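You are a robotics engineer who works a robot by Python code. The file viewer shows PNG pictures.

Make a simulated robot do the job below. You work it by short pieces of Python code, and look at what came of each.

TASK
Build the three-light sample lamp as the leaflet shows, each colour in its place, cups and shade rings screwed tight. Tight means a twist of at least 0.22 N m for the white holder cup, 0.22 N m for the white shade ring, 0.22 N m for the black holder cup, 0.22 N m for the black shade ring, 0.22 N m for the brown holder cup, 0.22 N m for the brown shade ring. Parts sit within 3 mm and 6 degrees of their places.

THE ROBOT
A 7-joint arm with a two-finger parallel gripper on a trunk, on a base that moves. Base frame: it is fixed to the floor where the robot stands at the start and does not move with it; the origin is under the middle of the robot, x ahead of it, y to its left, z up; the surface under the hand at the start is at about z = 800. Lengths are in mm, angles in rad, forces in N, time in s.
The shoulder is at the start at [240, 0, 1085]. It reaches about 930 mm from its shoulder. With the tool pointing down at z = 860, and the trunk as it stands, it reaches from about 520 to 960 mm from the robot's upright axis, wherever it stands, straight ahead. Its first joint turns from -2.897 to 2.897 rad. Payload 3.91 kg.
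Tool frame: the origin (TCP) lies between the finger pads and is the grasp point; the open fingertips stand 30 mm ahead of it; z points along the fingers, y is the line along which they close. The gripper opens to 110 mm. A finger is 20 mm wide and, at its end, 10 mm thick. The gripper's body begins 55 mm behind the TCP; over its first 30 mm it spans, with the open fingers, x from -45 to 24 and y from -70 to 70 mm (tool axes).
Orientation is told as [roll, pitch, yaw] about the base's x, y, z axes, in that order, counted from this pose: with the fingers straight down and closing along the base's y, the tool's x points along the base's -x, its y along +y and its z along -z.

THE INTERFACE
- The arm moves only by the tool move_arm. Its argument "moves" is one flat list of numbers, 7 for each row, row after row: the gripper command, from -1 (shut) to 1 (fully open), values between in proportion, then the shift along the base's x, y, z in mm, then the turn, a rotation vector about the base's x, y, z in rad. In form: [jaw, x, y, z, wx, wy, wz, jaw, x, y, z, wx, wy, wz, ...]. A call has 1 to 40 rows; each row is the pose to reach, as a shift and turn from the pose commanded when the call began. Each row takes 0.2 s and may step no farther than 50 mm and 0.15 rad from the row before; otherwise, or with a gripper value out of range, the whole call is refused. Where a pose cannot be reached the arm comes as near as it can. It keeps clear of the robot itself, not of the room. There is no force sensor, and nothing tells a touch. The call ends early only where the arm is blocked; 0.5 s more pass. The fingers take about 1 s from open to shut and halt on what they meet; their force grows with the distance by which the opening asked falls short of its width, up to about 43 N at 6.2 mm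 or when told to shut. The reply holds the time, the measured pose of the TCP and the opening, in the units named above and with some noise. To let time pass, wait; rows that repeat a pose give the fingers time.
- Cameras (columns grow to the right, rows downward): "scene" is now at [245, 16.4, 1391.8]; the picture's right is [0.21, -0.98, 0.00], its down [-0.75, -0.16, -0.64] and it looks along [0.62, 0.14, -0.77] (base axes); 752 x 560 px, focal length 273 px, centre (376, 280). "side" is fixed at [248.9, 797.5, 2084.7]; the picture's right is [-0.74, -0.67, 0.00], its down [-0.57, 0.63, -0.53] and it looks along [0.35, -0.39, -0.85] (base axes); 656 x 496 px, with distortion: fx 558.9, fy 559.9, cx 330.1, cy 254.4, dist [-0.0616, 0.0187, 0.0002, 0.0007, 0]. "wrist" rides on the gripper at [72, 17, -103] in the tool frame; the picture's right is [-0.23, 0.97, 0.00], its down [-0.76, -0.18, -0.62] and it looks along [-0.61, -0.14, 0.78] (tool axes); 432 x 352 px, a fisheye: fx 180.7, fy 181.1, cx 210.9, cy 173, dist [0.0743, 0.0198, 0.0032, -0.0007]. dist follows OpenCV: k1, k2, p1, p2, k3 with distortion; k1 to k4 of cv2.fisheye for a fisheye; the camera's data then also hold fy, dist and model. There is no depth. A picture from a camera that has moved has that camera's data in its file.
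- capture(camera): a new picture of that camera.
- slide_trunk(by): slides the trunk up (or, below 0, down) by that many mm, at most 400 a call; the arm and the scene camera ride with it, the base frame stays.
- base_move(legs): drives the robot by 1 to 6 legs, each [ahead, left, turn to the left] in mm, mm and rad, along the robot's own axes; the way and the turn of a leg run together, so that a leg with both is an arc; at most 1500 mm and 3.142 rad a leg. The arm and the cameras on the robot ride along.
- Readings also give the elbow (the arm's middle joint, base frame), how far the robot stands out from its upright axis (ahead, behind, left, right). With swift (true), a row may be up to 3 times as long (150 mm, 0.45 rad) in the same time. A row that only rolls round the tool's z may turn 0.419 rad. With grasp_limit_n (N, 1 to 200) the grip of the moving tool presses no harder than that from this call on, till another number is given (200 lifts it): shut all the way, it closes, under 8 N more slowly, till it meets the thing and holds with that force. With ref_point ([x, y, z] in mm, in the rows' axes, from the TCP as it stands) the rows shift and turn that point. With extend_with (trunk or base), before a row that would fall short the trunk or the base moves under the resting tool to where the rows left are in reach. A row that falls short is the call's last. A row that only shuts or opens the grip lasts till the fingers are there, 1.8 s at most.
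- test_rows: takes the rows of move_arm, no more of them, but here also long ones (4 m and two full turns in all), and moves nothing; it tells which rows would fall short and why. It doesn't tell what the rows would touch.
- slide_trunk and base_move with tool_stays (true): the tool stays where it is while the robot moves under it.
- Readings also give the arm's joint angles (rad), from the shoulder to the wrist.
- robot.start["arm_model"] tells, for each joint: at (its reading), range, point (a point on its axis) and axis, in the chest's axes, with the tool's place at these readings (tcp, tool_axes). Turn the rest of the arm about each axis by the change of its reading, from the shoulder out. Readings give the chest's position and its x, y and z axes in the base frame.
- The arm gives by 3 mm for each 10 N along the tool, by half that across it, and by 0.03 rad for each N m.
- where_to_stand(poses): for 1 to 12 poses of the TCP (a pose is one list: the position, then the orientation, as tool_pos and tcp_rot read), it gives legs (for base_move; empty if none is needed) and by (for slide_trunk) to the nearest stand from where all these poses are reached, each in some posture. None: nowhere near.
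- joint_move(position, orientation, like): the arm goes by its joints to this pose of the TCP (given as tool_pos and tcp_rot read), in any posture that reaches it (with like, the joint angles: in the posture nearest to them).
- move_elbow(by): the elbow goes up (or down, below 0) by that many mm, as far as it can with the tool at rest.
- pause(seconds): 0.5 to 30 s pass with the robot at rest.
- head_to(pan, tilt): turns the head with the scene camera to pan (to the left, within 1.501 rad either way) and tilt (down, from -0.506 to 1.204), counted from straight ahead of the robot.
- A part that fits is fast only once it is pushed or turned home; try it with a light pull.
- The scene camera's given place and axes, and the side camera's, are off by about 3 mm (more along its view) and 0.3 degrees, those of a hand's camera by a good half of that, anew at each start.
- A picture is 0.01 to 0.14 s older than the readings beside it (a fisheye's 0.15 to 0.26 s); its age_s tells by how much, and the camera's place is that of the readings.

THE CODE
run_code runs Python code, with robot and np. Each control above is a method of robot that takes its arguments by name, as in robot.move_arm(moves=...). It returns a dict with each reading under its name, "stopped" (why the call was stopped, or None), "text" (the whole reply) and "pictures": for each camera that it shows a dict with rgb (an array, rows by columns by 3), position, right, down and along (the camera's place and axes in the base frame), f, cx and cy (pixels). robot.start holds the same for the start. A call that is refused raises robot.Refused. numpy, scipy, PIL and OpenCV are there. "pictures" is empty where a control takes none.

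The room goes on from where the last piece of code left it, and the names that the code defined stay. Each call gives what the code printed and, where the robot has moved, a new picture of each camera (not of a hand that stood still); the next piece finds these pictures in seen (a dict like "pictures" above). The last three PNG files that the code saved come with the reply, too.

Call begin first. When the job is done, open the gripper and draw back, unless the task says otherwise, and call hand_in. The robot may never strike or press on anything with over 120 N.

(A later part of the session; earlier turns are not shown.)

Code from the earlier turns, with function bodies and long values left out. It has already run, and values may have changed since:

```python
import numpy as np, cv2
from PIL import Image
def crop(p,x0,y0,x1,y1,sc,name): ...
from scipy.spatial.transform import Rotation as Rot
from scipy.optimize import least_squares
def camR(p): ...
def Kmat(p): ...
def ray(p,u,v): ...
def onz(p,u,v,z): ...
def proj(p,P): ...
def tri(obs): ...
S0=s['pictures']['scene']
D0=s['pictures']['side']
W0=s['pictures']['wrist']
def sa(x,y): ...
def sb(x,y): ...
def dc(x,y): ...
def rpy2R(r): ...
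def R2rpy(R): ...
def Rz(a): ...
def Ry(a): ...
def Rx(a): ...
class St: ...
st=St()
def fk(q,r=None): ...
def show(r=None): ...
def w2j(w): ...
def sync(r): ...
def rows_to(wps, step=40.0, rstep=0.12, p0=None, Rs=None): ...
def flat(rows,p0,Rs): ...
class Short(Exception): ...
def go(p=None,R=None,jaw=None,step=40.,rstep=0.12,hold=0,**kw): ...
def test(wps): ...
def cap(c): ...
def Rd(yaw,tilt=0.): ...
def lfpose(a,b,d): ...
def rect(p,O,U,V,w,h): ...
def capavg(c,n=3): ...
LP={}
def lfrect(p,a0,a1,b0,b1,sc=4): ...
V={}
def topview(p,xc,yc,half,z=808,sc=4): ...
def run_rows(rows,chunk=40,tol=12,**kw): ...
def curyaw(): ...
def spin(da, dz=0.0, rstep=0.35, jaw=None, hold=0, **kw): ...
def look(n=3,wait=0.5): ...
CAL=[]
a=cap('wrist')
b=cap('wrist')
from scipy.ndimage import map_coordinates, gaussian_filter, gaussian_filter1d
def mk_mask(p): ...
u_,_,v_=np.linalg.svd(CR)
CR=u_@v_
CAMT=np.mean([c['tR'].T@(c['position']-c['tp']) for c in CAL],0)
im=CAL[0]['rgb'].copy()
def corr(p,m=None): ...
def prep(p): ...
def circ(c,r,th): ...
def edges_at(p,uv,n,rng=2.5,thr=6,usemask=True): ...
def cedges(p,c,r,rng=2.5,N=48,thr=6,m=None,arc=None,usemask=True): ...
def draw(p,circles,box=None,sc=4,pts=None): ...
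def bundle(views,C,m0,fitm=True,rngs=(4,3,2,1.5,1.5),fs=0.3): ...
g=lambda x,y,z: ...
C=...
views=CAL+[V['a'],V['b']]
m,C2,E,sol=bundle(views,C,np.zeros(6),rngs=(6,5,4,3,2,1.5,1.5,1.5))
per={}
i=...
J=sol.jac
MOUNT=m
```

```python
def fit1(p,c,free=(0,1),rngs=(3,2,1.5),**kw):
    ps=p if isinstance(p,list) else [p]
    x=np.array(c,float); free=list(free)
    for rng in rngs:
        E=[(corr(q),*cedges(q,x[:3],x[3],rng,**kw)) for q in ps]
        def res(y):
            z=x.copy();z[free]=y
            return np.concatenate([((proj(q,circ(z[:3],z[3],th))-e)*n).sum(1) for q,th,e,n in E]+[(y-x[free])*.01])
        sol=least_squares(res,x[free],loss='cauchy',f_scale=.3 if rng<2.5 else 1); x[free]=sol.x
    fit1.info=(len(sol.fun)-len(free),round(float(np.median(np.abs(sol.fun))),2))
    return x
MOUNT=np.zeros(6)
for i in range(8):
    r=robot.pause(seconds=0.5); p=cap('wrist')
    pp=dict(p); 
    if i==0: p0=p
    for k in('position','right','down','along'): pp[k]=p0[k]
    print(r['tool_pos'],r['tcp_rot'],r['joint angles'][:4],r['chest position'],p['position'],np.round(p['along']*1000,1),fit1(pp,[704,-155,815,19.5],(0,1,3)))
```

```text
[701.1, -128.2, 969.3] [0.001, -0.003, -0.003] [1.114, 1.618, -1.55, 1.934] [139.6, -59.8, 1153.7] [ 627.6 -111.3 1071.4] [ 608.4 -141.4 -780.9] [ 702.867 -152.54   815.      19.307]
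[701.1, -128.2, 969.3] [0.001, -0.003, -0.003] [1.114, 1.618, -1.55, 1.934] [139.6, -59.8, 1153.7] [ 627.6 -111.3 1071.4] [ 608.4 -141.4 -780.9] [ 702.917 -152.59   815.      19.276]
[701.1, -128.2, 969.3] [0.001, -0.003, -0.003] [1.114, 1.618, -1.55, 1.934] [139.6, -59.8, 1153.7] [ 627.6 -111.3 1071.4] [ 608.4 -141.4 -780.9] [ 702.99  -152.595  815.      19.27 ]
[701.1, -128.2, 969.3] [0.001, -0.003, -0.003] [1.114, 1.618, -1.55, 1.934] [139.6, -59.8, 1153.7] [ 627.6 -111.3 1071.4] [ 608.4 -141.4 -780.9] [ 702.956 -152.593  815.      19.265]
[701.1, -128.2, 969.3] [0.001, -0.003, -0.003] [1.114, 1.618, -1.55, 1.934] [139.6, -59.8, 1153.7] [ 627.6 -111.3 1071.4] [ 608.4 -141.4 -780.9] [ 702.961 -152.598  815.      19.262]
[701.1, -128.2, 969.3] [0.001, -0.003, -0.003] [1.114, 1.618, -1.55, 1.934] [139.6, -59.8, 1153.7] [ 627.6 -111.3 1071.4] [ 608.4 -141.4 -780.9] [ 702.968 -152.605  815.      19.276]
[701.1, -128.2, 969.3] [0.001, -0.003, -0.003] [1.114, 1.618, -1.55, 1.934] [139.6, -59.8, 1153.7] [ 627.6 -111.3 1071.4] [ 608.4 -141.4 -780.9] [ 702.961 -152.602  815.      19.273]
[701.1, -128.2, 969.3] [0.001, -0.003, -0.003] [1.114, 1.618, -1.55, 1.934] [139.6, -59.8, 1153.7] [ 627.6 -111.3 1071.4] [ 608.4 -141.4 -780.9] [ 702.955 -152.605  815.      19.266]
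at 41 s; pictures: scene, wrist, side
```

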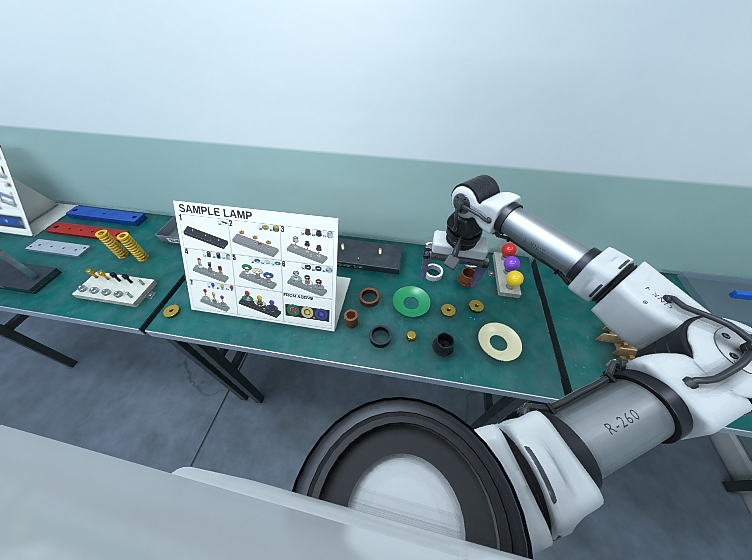

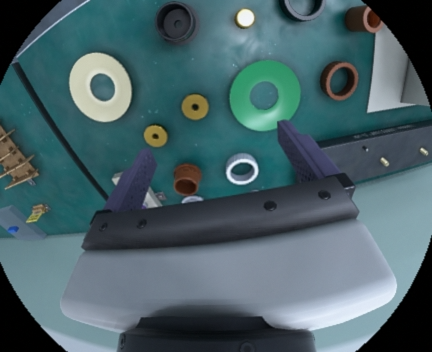

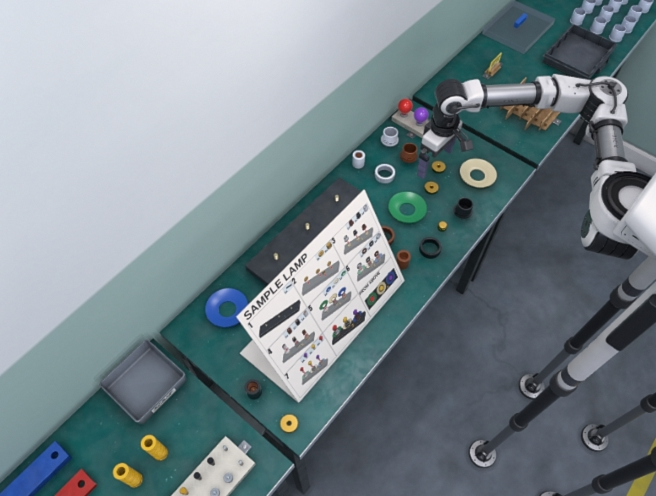

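```python
def bundle2(views,C,m0,sp=0.5,sr=1.0,rngs=(3,2,1.5,1.5),sm=(1.5,3),D0=None,pix=0.3):
    names=list(C); nv=len(views); nc=len(names)
    x=np.r_[m0,np.concatenate([C[n] for n in names]),np.zeros(6*nv) if D0 is None else D0.ravel()].astype(float); o=6+4*nc
    for rng in rngs:
        E=[(vi,ci,*cedges(p,x[6+4*ci:9+4*ci],x[9+4*ci],rng,m=x[:6]+x[o+6*vi:o+6*vi+6])) for vi,p in enumerate(views) for ci in range(nc)]
        E=[e for e in E if len(e[2])>8]; x0=x.copy()
        def res(x):
            qs=[corr(p,x[:6]+x[o+6*vi:o+6*vi+6]) for vi,p in enumerate(views)]
            out=np.concatenate([((proj(qs[vi],circ(x[6+4*ci:9+4*ci],x[9+4*ci],th))-e)*n).sum(1) for vi,ci,th,e,n in E])
            out=np.sign(out)*np.sqrt(np.log1p((out/pix)**2))
            return np.r_[out,(x-x0)*0.01,x[:3]/sm[0],x[3:6]/sm[1],(x[o:].reshape(-1,6)/np.array([sp]*3+[sr]*3)).ravel()]
        sol=least_squares(res,x,max_nfev=15); x=sol.x
    ne=sum(len(e[2]) for e in E); print('n',ne,'med',np.median(np.sqrt(np.expm1(sol.fun[:ne]**2)))*pix)
    return x[:6],{n:x[6+4*i:10+4*i] for i,n in enumerate(names)},x[o:].reshape(-1,6)
C3={k:v-np.array([0,0,55,0]) for k,v in C2.items()}
m0=np.r_[m[:3]-np.array([0,55*0.623,-55*0.782]),m[3:]]; print(m0)
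m2,C4,D=bundle2(views,C3,m0)
print(m2)
for k,v in C4.items(): print(k,v)
for c,d in zip(views,D):
    R=camR(c)
    print(R.T@d[:3],d[3:], (c['tp']+c['tR']@CAMT-c['position']) if 'tp' in c else '', (c['cmd'][0]+c['cmd'][1]@CAMT-c['position']) if 'tp' in c else '')
```

```text
[-2.319 -0.672 -0.677  5.117 -5.782  2.667]
n 3571 med 0.10305414176941585
[-1.079 -0.393 -0.353  2.479 -0.959  1.386]
green [711.52  -50.188 812.454  53.505]
greenh [711.497 -50.241 802.73   22.576]
cream [ 632.788 -288.292  811.622   54.048]
creamh [ 632.751 -288.263  800.991   22.196]
ros1 [ 704.788 -155.429  808.411   19.648]
ros2 [ 735.249 -232.708  808.457   19.735]
wring [ 836.064 -103.332  818.543   29.025]
wringi [ 835.937 -103.337  818.292   22.196]
[-1.007 -0.118  0.222] [-1.327  0.824 -0.168] [-0.115 -0.292  0.525] [-0.411  0.008  2.498]
[-0.557 -0.694  0.017] [-0.124 -0.508  0.597] [ 0.846 -0.459  0.164] [-0.888 -2.572  1.298]
[ 0.18   0.539 -0.067] [ 0.347  0.592 -0.774] [ 0.499  0.721 -0.091] [-1.062 -1.009  0.598]
[-0.463 -0.186 -0.381] [-0.269  0.654  2.34 ] [ 0.639  0.024 -0.059] [-1.872 -0.169  0.598]
[ 0.503 -0.44   0.957] [-0.179  0.827 -1.53 ] [ 1.506 -0.779 -0.215] [ 1.507 -0.529  1.598]
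[-0.1    0.002  0.474] [-0.306 -0.471  0.862] [0.906 0.421 0.385] [ 0.407 -0.429  0.898]
[-0.411 -0.518 -0.017] [ 0.433 -0.023  0.393] [ 0.224  0.122 -0.664] [-0.272 -0.869  0.798]
[0.063 0.498 0.035] [ 1.184  0.337 -0.838] [ 0.469 -0.716 -0.553] [-1.362 -1.209  0.998]
[0.098 0.469 0.298] [-0.216 -0.636  0.959] [ 1.849  0.312 -0.482] [ 0.712 -0.772  1.298]
[-0.371 -0.541  0.551] [ 0.419  0.45  -0.558] [ 0.929 -0.078  0.997] [ 0.089 -1.992  1.898]
[ 1.147  0.526 -0.496] [ 0.108 -0.689 -1.285]  
[ 0.919  0.463 -1.592] [ 0.205 -1.463  0.155]
at 41 s; pictures: none, as the robot has not moved
```

```python
MOUNT=m2.copy()
def toolpose(p):
    Rt=camR(p).T@CR; u_,_,v_=np.linalg.svd(Rt); Rt=u_@v_
    return p['position']-Rt@CAMT,Rt
# leaflet sample points
LF_BL=np.array([553,559,802.]);LF_TL=np.array([708,566,1072.]);lu=np.array([18.5,-417,0]);lv=LF_TL-LF_BL
LFP=np.array([LF_BL+a*lu+b*lv for a in np.linspace(0,1,43) for b in np.linspace(0,1,32)])
def wallx(y): return 972.-0.036*y
def segd(P,a,b):
    t=np.clip((P-a)@(b-a)/((b-a)@(b-a)),0,1); return np.linalg.norm(P-(a+t[:,None]*(b-a)),axis=1).min()
def boxd(P,p,R,lo,hi):
    L=(P-p)@R; return np.linalg.norm(np.maximum(np.maximum(np.array(lo)-L,L-np.array(hi)),0),axis=1).min()
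HB=[((-10,-70,-55),(10,70,30)),((-47,-72,-135),(28,72,-55)),((50,-8,-150),(102,42,-85))]
def handclear(p,R):
    lf=min(min(boxd(LFP,p,R,lo,hi) for lo,hi in HB),segd(LFP,p-135*R[:,2],p-215*R[:,2])-62)
    cs=np.array([[x,y,z] for lo,hi in HB for x in(lo[0],hi[0]) for y in(lo[1],hi[1]) for z in(lo[2],hi[2])])@R.T+p
    w=p-205*R[:,2]
    return round(lf),round(min((wallx(cs[:,1])-cs[:,0]).min(),wallx(w[1])-w[0]-68))
def clear(r=None):
    r=r or st.last; P,R=fk(r['joint angles'],r)
    return dict(upper=round(segd(LFP,P[1],P[3])-65),fore=round(segd(LFP,P[3],P[5])-58),hand=handclear(np.array(r['tool_pos']),rpy2R(r['tcp_rot'])),elbwall=round(wallx(P[3][1])-P[3][0]-75))
def base(legs,**kw):
    r=robot.base_move(legs=legs,**kw); sync(r); print('base',r['robot x, y, heading'],r['stopped']); return r
base([[110,0,0]]); show()
go([830,-60,960],Rd(0)); show(); print(clear())
B=[look()]
go([850,30,940],Rd(0.35)); show(); print(clear())
B.append(look())
crop(B[0],40,0,432,240,3.2,'a.png');crop(B[1],40,0,432,240,3.2,'b.png')
```

```text
base [108.8, -54.2, 0.0] None
t 43.0 pos [811.1, -129.8, 969.4] rot [0.001, -0.003, -0.003] w 109.9 q [1.115, 1.618, -1.55, 1.936, -1.52, 1.569, -2.321] elb [536.3, -367.5, 1171.4] stop None
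t 44.4 pos [829.9, -58.9, 960.9] rot [0.001, -0.003, -0.003] w 109.9 q [0.941, 1.613, -1.573, 1.888, -1.532, 1.553, -2.194] elb [590.3, -329.1, 1168.2] stop None
{'upper': 353, 'fore': 193, 'hand': (155, 77), 'elbwall': 320}
t 46.0 pos [849.8, 31.2, 939.4] rot [0.002, 0.002, 0.354] w 109.9 q [0.703, 1.59, -1.607, 1.778, -1.557, 1.531, -2.426] elb [647.8, -269.7, 1158.9] stop None
{'upper': 328, 'fore': 127, 'hand': (94, 53), 'elbwall': 260}
at 46 s; pictures: scene, wrist, side, a.png, b.png
```

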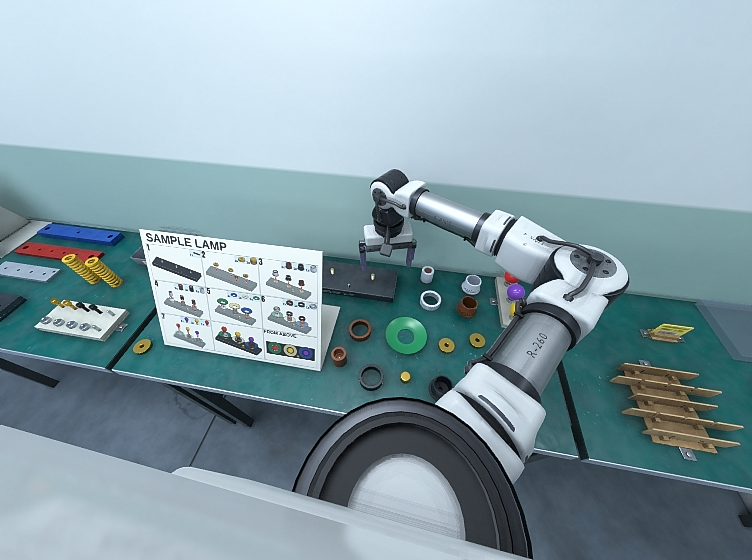

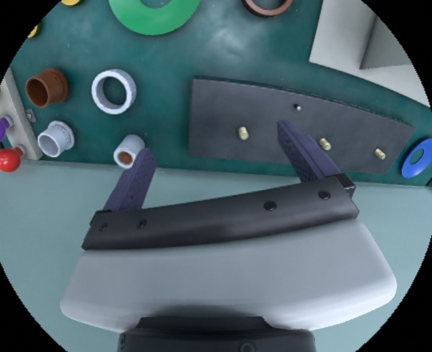

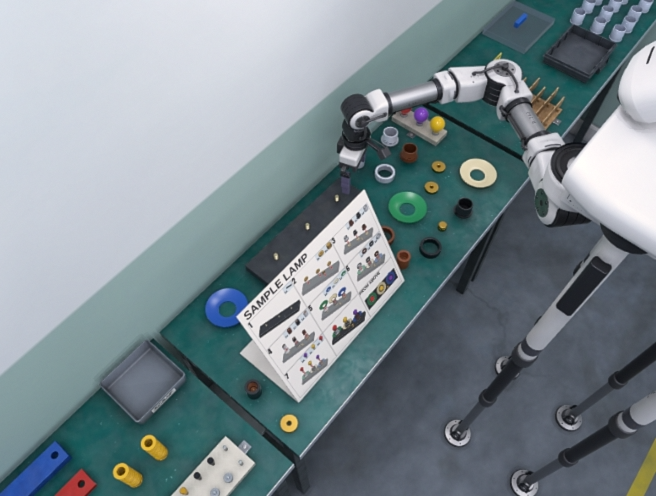

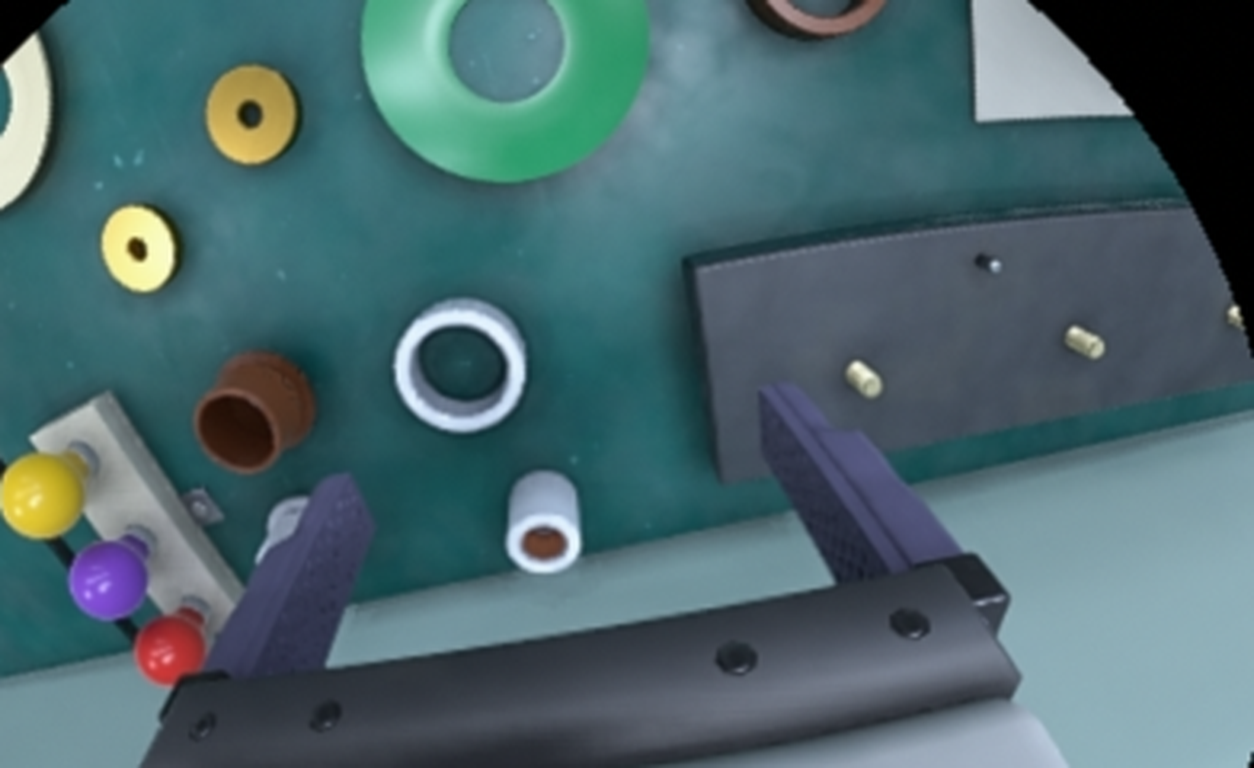

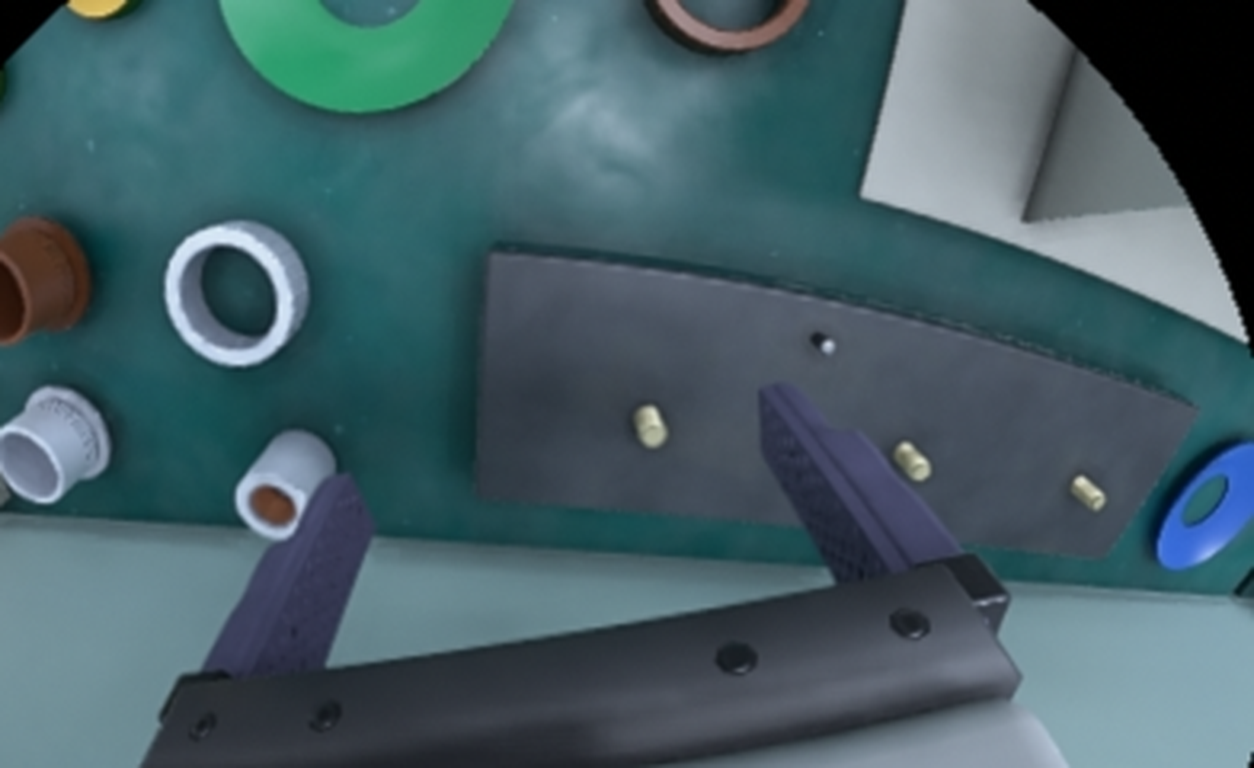

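```python
def b0(x,y):return (corr(B[0]),40+x/3.2-.5,y/3.2-.5)
def b1(x,y):return (corr(B[1]),40+x/3.2-.5,y/3.2-.5)
def vb(x,y):return (corr(V['b']),40+x/3.5-.5,y/3.5-.5)
for n,o in dict(s3=[b0(871,386),b1(653,434),vb(1135,544)],s2=[b0(1095,349),b1(920,470)],shaft=[b0(995,266),b1(828,347),vb(1250,437)],cFR=[b0(695,268),b1(491,253),vb(1009,435)],cBR=[b0(724,482),b1(477,497)],
   wins=[b0(544,543),b1(272,506)],brcup=[b0(237,428),vb(532,571)],lfback=[b0(976,121),b1(862,195),vb(1245,294)]).items(): print(n,*tri(o))
print('s1',onz(*b1(1096,501),845),'cFL',onz(*b1(1196,408),824),'cBL',onz(*b1(1108,559),824),'blue',onz(*b1(1205,500),801))
for o in[b0(0,682),b0(360,603),b0(700,530),b0(1000,460),b0(1250,413),b1(5,515),b1(400,538),b1(800,565),b1(1230,596)]: print(onz(*o,800))
SD=cap('side');SC=cap('scene')
crop(SD,240,60,480,260,5,'a.png'); crop(SC,300,150,560,340,4.5,'b.png')
```

```text
s3 [870.147  75.093 840.251] [0.7, 0.4, 0.3]
s2 [869.674 206.57  834.389] [0.4, 0.4]
shaft [824.298 137.764 833.896] [0.8, 0.2, 0.7]
cFR [812.773   5.326 821.098] [0.9, 0.4, 0.5]
cBR [917.225   7.641 825.578] [0.3, 0.3]
wins [924.292 -85.083 837.734] [0.1, 0.1]
brcup [ 827.094 -206.901  837.598] [0.1, 0.1]
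lfback [765.947 149.369 799.519] [1.5, 0.7, 0.8]
s1 [861.231 319.829 845.   ] cFL [800.918 387.846 824.   ] cBL [907.744 400.462 824.   ] blue [859.764 504.703 801.   ]
[ 994.118 -655.504  800.   ]
[ 972.694 -218.923  800.   ]
[964.009  -2.431 800.   ]
[952.928 190.245 800.   ]
[950.344 424.258 800.   ]
[ 976.618 -304.967  800.   ]
[965.054 -34.11  800.   ]
[956.741 190.995 800.   ]
[939.418 662.119 800.   ]
at 46 s; pictures: a.png, b.png
```

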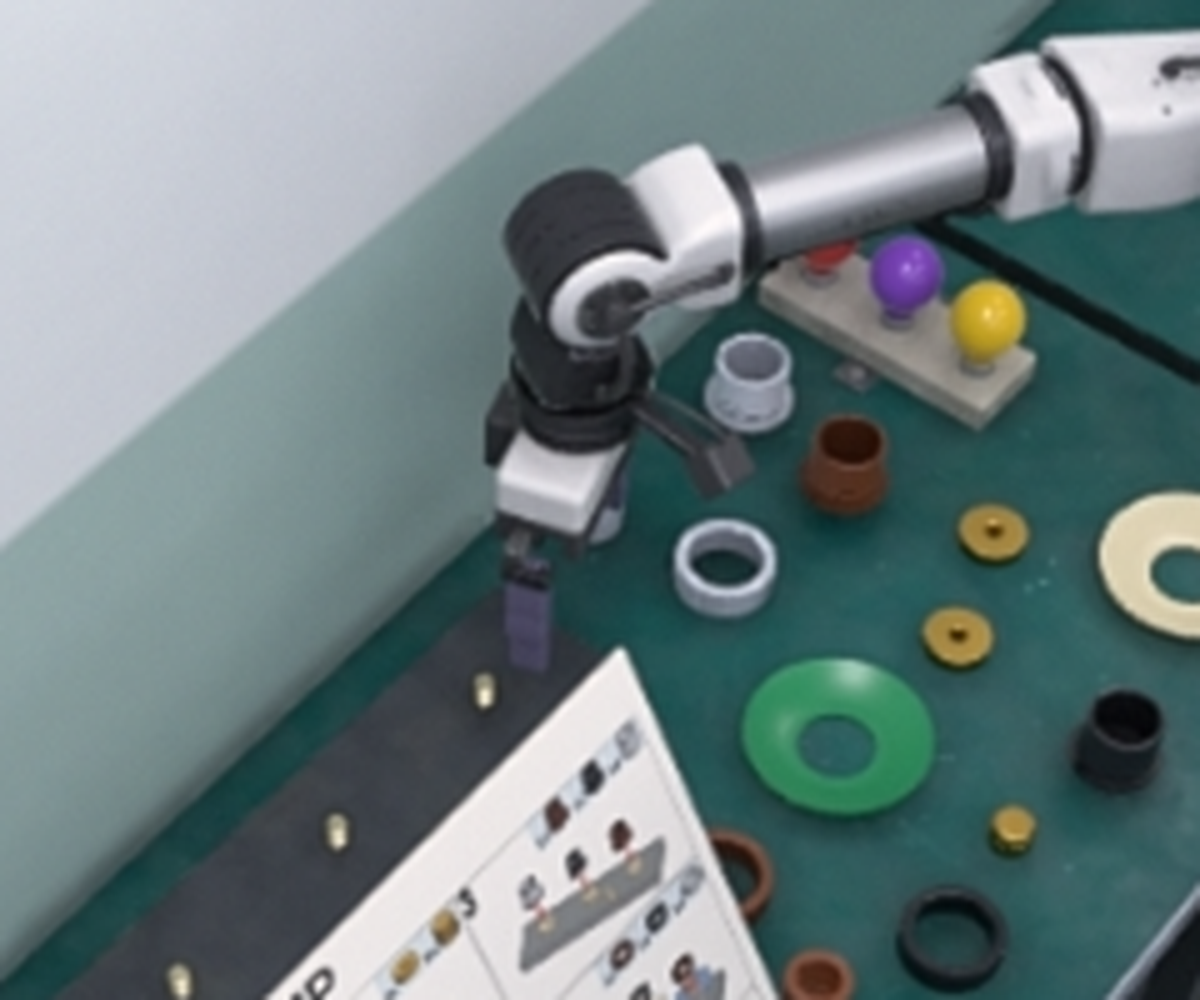

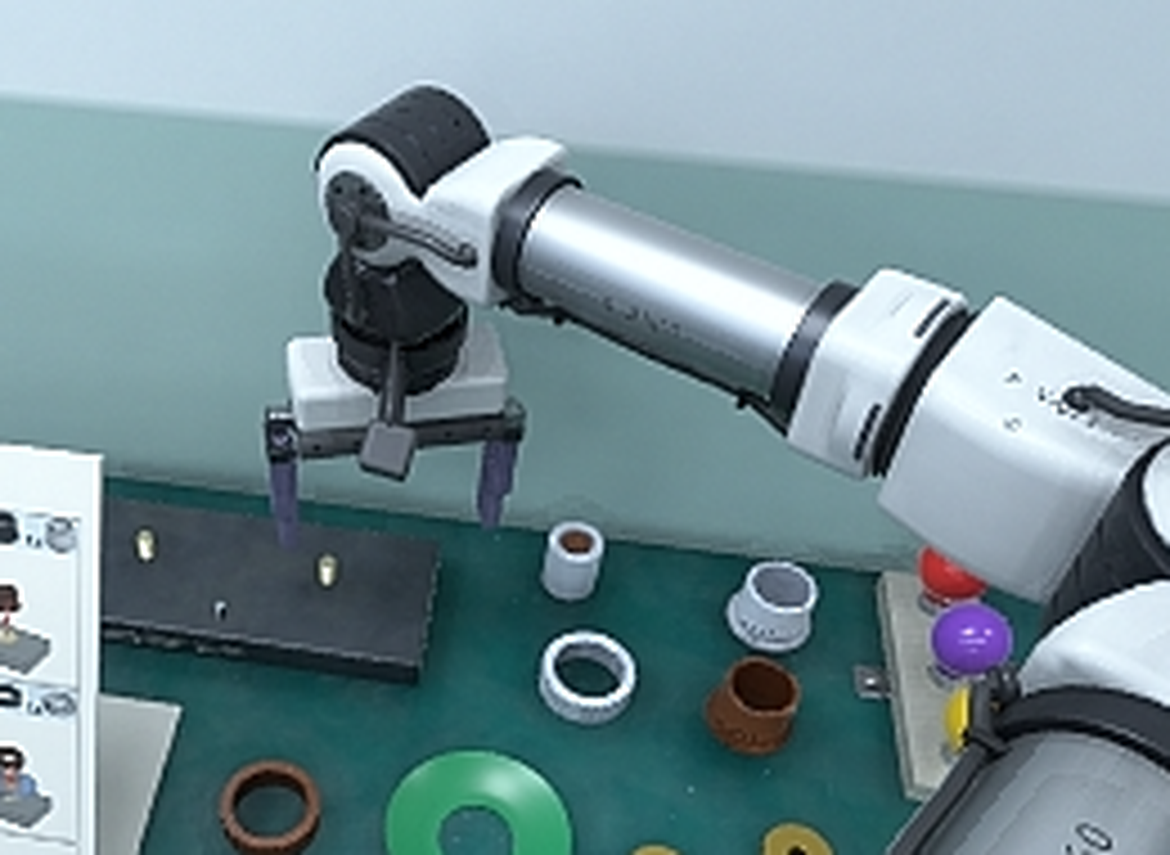

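```python
def linepts(p,pts,rng=5):
    uv=np.array(pts,float); n=np.tile([0,1.],(len(uv),1))
    ok,e,g=edges_at(prep(dict(p)),uv,n,rng,1.0,False); return e[ok]
ps=[]
xs=np.linspace(20,330,20); ps.append((S0,linepts(S0,np.c_[xs,102+xs*28/360])))
xs=np.linspace(190,340,20); ps.append((D0,linepts(D0,np.c_[xs,80+462/3.5-(xs-190)*462/545])))
xs=np.r_[np.linspace(300,360,8),np.linspace(450,560,12)]; ps.append((SC,linepts(SC,np.c_[xs,150+95/4.5+(xs-300)*(200-95)/1170])))
def res(x):
    out=[]
    for p,e in ps:
        for u,v in e:
            P=onz(p,u,v,x[2]); o,d=ray(p,u,v); out.append((P[0]-(x[0]+x[1]*P[1]))*abs(d[2]))
    return np.array(out)
sol=least_squares(res,[980,-.04,1100],loss='soft_l1'); print(sol.x,np.round(sol.fun,1))
```

```text
[ 976.116   -0.041 1100.209] [-0.3  0.  -0.  -0.  -0.4 -0.2  0.8 -0.1  0.2 -0.4 -0.4  0.4 -0.1 -0.  -0.3 -0.5 -0.1  0.9 -0.2 -0.1  0.3  0.1  0.   0.2  0.1  0.1 -0.2  0.  -0.1  0.  -0.
 -0.1 -0.  -0.1 -0.  -0.2 -0.3 -0.   0.1 -0.2  0.3 -0.2  0.3  0.5  0.4 -0.8  0.4  0.1 -1.  -0.9 -0.4 -0.   0.8  0.7  1.5  0.2  1.2 -0.  -0.7 -0.8]
at 46 s; pictures: none, as the robot has not moved
```

```python
def wallx(y): return 973.-0.041*y
r=robot.move_elbow(by=120); st.last=r; show(); print(clear())
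go([860,90,895],Rd(0)); show(); print(clear())
B.append(look())
go([862,150,895],Rd(0)); show(); print(clear())
B.append(look())
crop(B[2],100,20,360,200,5,'a.png');crop(B[3],100,20,360,200,5,'b.png')
```

```text
t 47.8 pos [849.7, 31.4, 939.2] rot [0.004, 0.002, 0.352] w 109.9 q [0.634, 1.95, -1.923, 1.78, -1.241, 1.168, -2.487] elb [642.9, -235.9, 1273.8] stop None
{'upper': 336, 'fore': 128, 'hand': (94, 53), 'elbwall': 266}
t 49.0 pos [857.4, 92.5, 894.0] rot [0.002, -0.002, -0.002] w 109.9 q [0.464, 1.843, -1.976, 1.684, -1.325, 1.148, -2.035] elb [679.3, -189.5, 1238.2] stop None
{'upper': 297, 'fore': 87, 'hand': (41, 44), 'elbwall': 228}
t 50.3 pos [859.4, 152.9, 894.3] rot [0.001, -0.002, -0.002] w 109.9 q [0.325, 1.813, -1.969, 1.59, -1.318, 1.178, -1.977] elb [694.0, -141.8, 1229.5] stop None
{'upper': 261, 'fore': 68, 'hand': (40, 40), 'elbwall': 209}
at 51 s; pictures: scene, wrist, side, a.png, b.png
```

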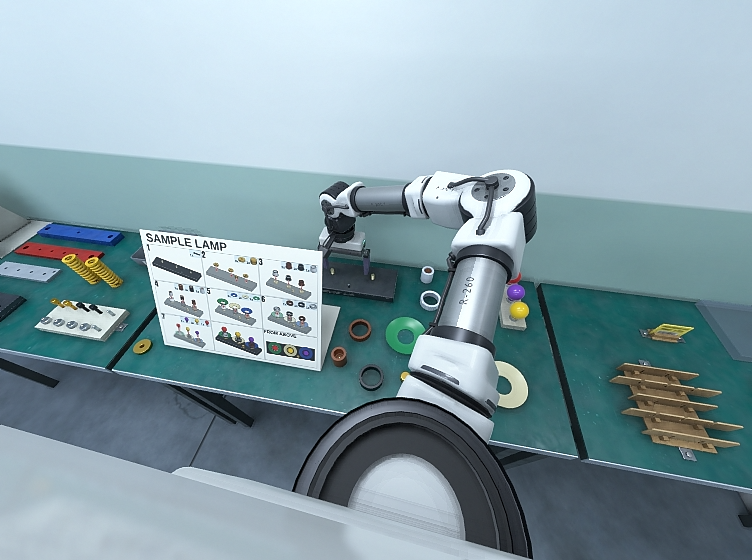

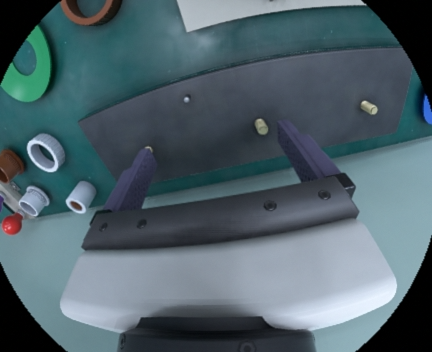

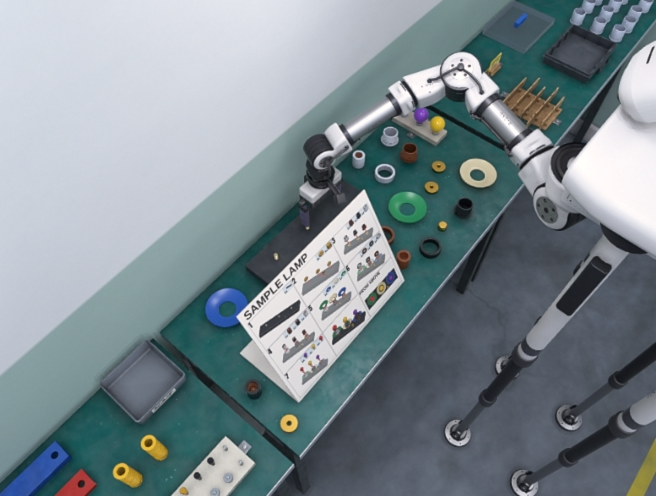

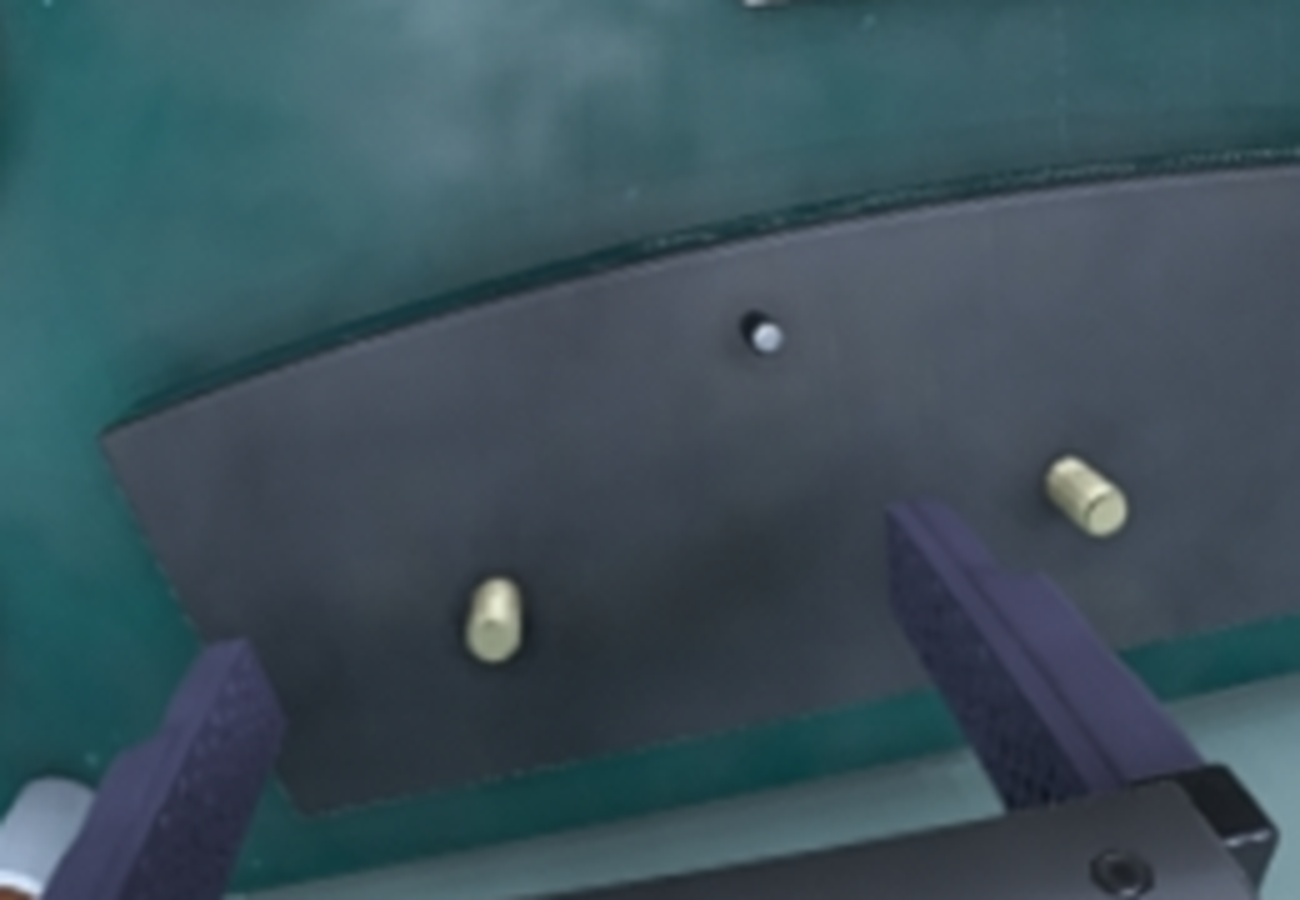

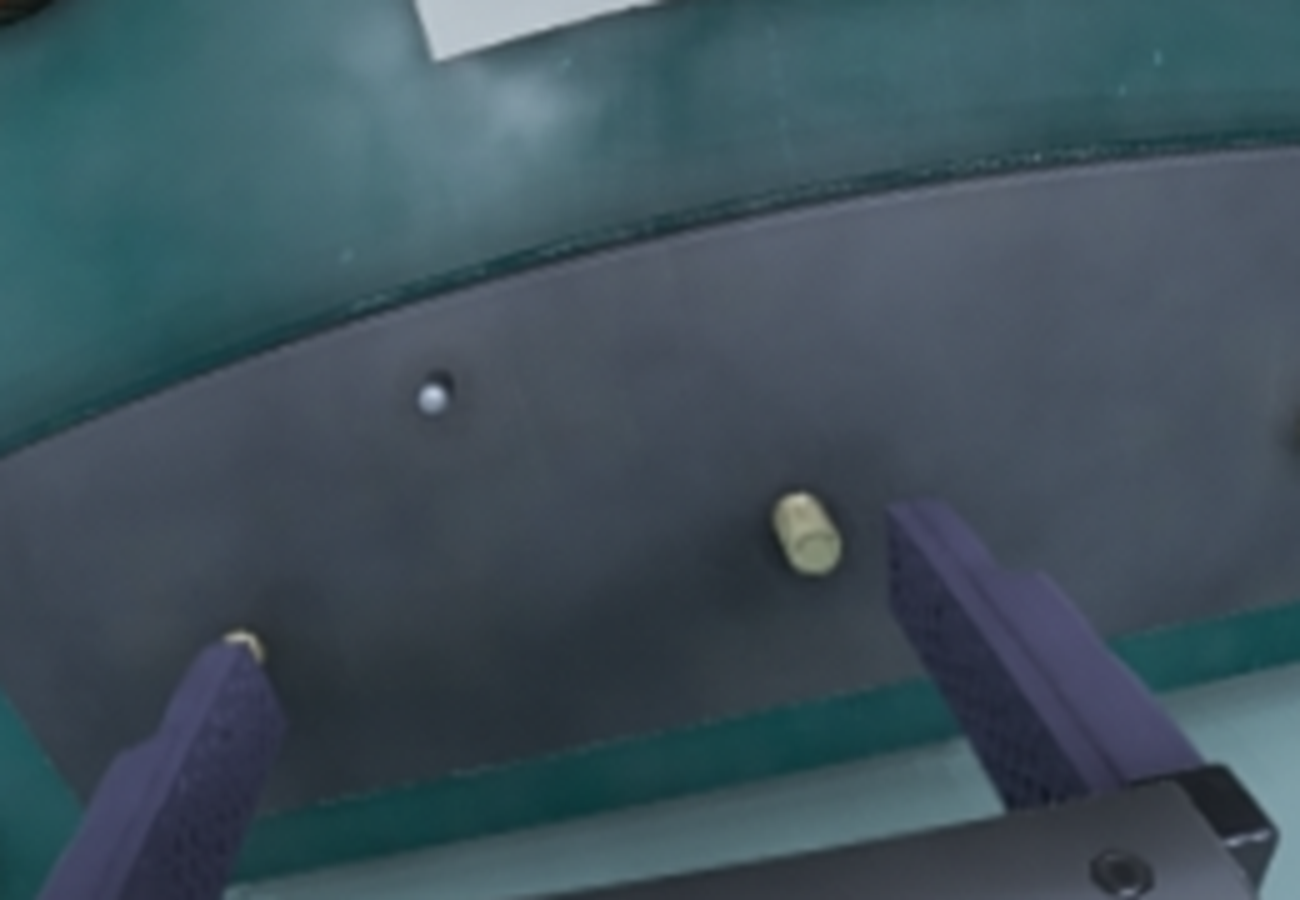

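```python
go([862,150,900]); r=robot.move_elbow(by=80); st.last=r; show(); print(clear())
spin(0.9); B.append(look()); show(); print(clear())
go([862,215,900],Rd(0.3)); B.append(look()); show(); print(clear())
spin(-1.7); B.append(look()); show(); print(clear())
go([858,140,900]); B.append(look()); show(); print(clear())
go([858,60,900]); B.append(look()); show(); print(clear())
def cyl_pts(q,x,N=14,parts='tsb'):
    # silhouette points of a vertical cylinder x=(cx,cy,ztop,r,zbot): list of (theta,frac)
    d=q['position'][:2]-x[:2]; a0=np.arctan2(d[1],d[0]); h=np.arccos(min(1,x[3]/max(np.linalg.norm(d),1e-6)))
    out=[]
    if 't' in parts: out+=[(a0+a,1.,0) for a in np.linspace(h,2*np.pi-h,N)]
    if 'b' in parts: out+=[(a0+a,0.,0) for a in np.linspace(-h,h,N)]
    if 's' in parts: out+=[(a0+sg*h,f,1) for sg in(-1,1) for f in np.linspace(.15,.85,N//2)]
    return np.array(out)
def cyl_P(x,T): return np.stack([x[0]+x[3]*np.cos(T[:,0]),x[1]+x[3]*np.sin(T[:,0]),x[4]+(x[2]-x[4])*T[:,1]],-1)
def fitcyl(ps,x,free=(0,1),rngs=(3,2,1.5,1.5),parts='tsb',N=14,thr=6,usemask=True):
    x=np.array(x,float); free=list(free); ps=ps if isinstance(ps,list) else [ps]
    for rng in rngs:
        E=[]
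        for p in ps:
            q=corr(prep(p)); T=cyl_pts(q,x,N,parts); uv=proj(q,cyl_P(x,T))
            T2=T.copy(); T2[:,0]+=1e-3*(T[:,2]==0); T2[:,1]+=1e-3*(T[:,2]==1)
            tg=proj(q,cyl_P(x,T2))-uv; tg/=np.linalg.norm(tg,axis=1)[:,None]; n=np.stack([tg[:,1],-tg[:,0]],1)
            ok,e,g=edges_at(p,uv,n,rng,thr,usemask)
            if ok.sum()>5: E.append((q,T[ok],e[ok],n[ok]))
        def res(y):
            z=x.copy();z[free]=y
            return np.concatenate([((proj(q,cyl_P(z,T))-e)*n).sum(1) for q,T,e,n in E]+[(y-x[free])*.01])
        sol=least_squares(res,x[free],loss='cauchy',f_scale=.4 if rng<2.5 else 1); x[free]=sol.x
    fitcyl.info=(len(E),len(sol.fun)-len(free),round(float(np.median(np.abs(sol.fun))),2))
    return x
STUD={}
for n,x in dict(s3=[870,75,841,5,823],s2=[866,200,841,5,823],s1=[862,324,841,5,823]).items():
    STUD[n]=fitcyl(B,x,(0,1,2,3,4),rngs=(4,3,2,1.5,1.5)); print(n,STUD[n],fitcyl.info)
    for b in B:
        try: print('    ',fitcyl(b,STUD[n])[:2],fitcyl.info)
        except Exception as e: print('    -')
sh=fit1(B,[824.3,137.8,834,3],(0,1,2,3),N=20); print(sh,fit1.info)
```

```text
t 52.4 pos [860.6, 150.8, 901.2] rot [0.002, -0.004, 0.0] w 109.9 q [0.141, 2.087, -2.346, 1.593, -0.915, 0.899, -2.143] elb [677.4, -82.8, 1306.8] stop None
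{'upper': 263, 'fore': 70, 'hand': (38, 39), 'elbwall': 225}
t 53.9 pos [860.0, 149.9, 899.9] rot [0.001, -0.002, 0.899] w 109.9 q [0.318, 1.852, -1.995, 1.59, -1.267, 1.157, -2.897] elb [693.5, -139.1, 1236.6] stop None
{'upper': 262, 'fore': 70, 'hand': (66, 22), 'elbwall': 212}
t 55.9 pos [859.6, 214.3, 898.6] rot [0.002, 0.001, 0.303] w 109.9 q [0.147, 1.85, -2.033, 1.468, -1.215, 1.161, -2.269] elb [698.6, -83.1, 1236.2] stop None
{'upper': 218, 'fore': 56, 'hand': (35, 36), 'elbwall': 200}
t 57.7 pos [861.0, 214.3, 901.0] rot [0.0, 0.0, -1.4] w 109.9 q [0.12, 1.89, -2.1, 1.464, -1.154, 1.112, -0.588] elb [699.7, -75.4, 1249.9] stop None
{'upper': 221, 'fore': 59, 'hand': (72, 26), 'elbwall': 202}
t 59.1 pos [856.6, 139.5, 901.5] rot [0.0, 0.001, -1.4] w 109.9 q [0.323, 1.909, -2.049, 1.625, -1.218, 1.101, -0.613] elb [686.2, -141.9, 1258.0] stop None
{'upper': 272, 'fore': 70, 'hand': (65, 33), 'elbwall': 217}
t 60.4 pos [855.5, 62.4, 900.1] rot [0.0, 0.001, -1.402] w 109.9 q [0.52, 1.899, -2.004, 1.721, -1.278, 1.115, -0.688] elb [662.8, -203.9, 1253.8] stop None
{'upper': 313, 'fore': 102, 'hand': (93, 37), 'elbwall': 240}
s3 [869.806  75.106 842.846   4.66  826.596] (7, 292, 0.37)
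     [869.357  74.036] (1, 42, 0.14)
     [869.128  75.126] (1, 42, 0.1)
     [870.203  74.868] (1, 42, 0.14)
     [869.806  75.106] (0, 0, 0.0)
     [871.532  76.597] (1, 42, 0.17)
     [869.862  75.514] (1, 42, 0.2)
     [869.806  75.106] (0, 0, 0.0)
     [869.855  74.783] (1, 42, 0.12)
     [868.728  73.075] (1, 42, 0.2)
s2 [866.298 199.083 843.363   4.699 826.978] (7, 294, 0.32)
     [865.542 197.893] (1, 42, 0.12)
     [866.298 199.083] (0, 0, 0.0)
     [866.086 199.236] (1, 42, 0.13)
     [866.499 198.972] (1, 42, 0.11)
     [867.665 200.791] (1, 42, 0.09)
     [865.557 199.576] (1, 42, 0.11)
     [866.686 198.487] (1, 42, 0.16)
     [866.236 198.874] (1, 42, 0.18)
     [866.298 199.083] (0, 0, 0.0)
s1 [862.703 323.082 844.118   4.578 827.107] (4, 150, 0.34)
     [862.703 323.082] (0, 0, 0.0)
     [861.648 324.18 ] (1, 41, 0.18)
     [862.304 323.483] (1, 35, 0.15)
     [862.876 322.691] (1, 42, 0.19)
     [862.703 323.082] (0, 0, 0.0)
     [862.703 323.082] (0, 0, 0.0)
     [862.919 322.69 ] (1, 31, 0.13)
     [862.703 323.082] (0, 0, 0.0)
     [862.703 323.082] (0, 0, 0.0)
[824.141 135.858 836.572   2.164] (179, 0.38)
at 60 s; pictures: scene, wrist, side
```

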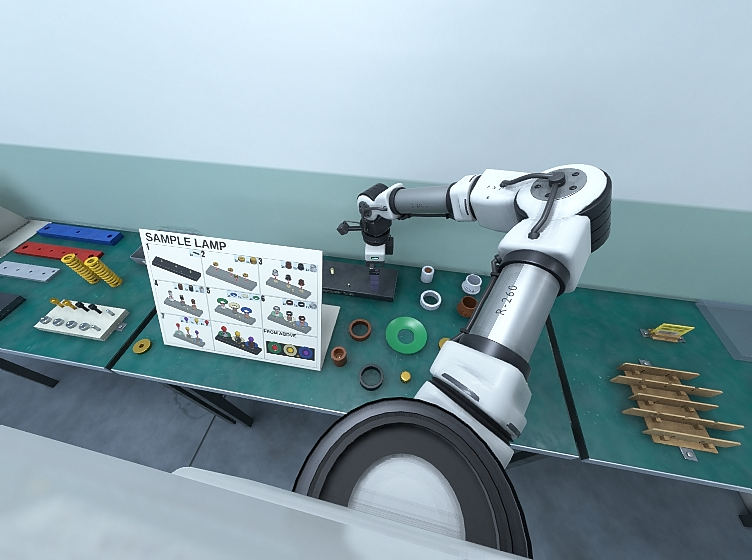

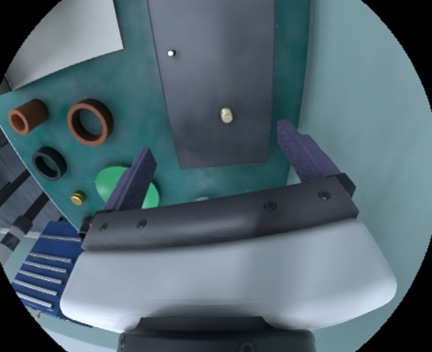

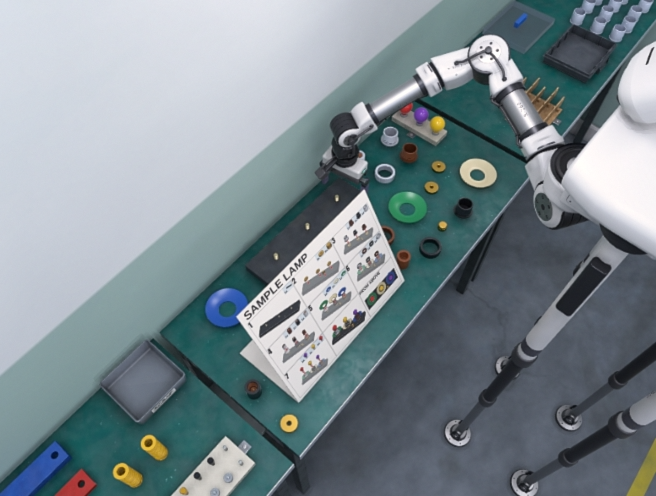

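```python
def camtool(m=None):
    nom=dict(W0); nom.update(position=CAMT.copy(),right=CR[0],down=CR[1],along=CR[2]); return corr(nom,m)
ct=camtool(); print(ct['position'])
p=dict(ct); p['rgb']=LP['a']['rgb']
pts=[[x,sg*(55+d),30] for x in(-10,10) for d in(0,10) for sg in(-1,1)]+[[x,sg*55,z] for x in(-10,10) for z in(0,-30) for sg in(-1,1)]
p2=dict(ct); p2['rgb']=B[3]['rgb']
Image.fromarray(np.hstack([draw(p,[],(110,135,175,215),9,pts=np.array(pts,float)),draw(p,[],(265,110,330,190),9,pts=np.array(pts,float))])).save('a.png')
for v,d in zip(views,D):
    v['_d']=d
def withd(v): 
    q=corr(v,MOUNT+v['_d']); return q
VV=[withd(prep(v)) for v in views]
PT={}
for n,c in dict(ros1h=[704.8,-155.4,808.4,5.6],ros2h=[735.2,-232.7,808.4,5.6],knob=[599,-62,814,12],blkring=[583,17,818.5,29],blkringi=[583,17,818.5,22],brring=[700,66,818.5,29],brringi=[700,66,818.5,22],
   brins=[611,102,838,17],brinsi=[611,102,838,11],wins=[924.3,-85,838,17],winsi=[924.3,-85,838,11],brcup=[827,-207,838,21.5],brcupi=[827,-207,838,18.5],wcup=[912,-220,838,21.5],wcupi=[912,-220,838,18.5],blkcup=[597,-155,838,21.5]).items(): PT[n]=c
Image.fromarray(draw(VV[10],PT.values(),(40,0,400,200),3.5)).save('b.png')
Image.fromarray(draw(VV[4],PT.values(),(0,0,360,200),3.5)).save('c.png')
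```

```text
[  73.07    15.776 -103.328]
at 60 s; pictures: a.png, b.png, c.png
```

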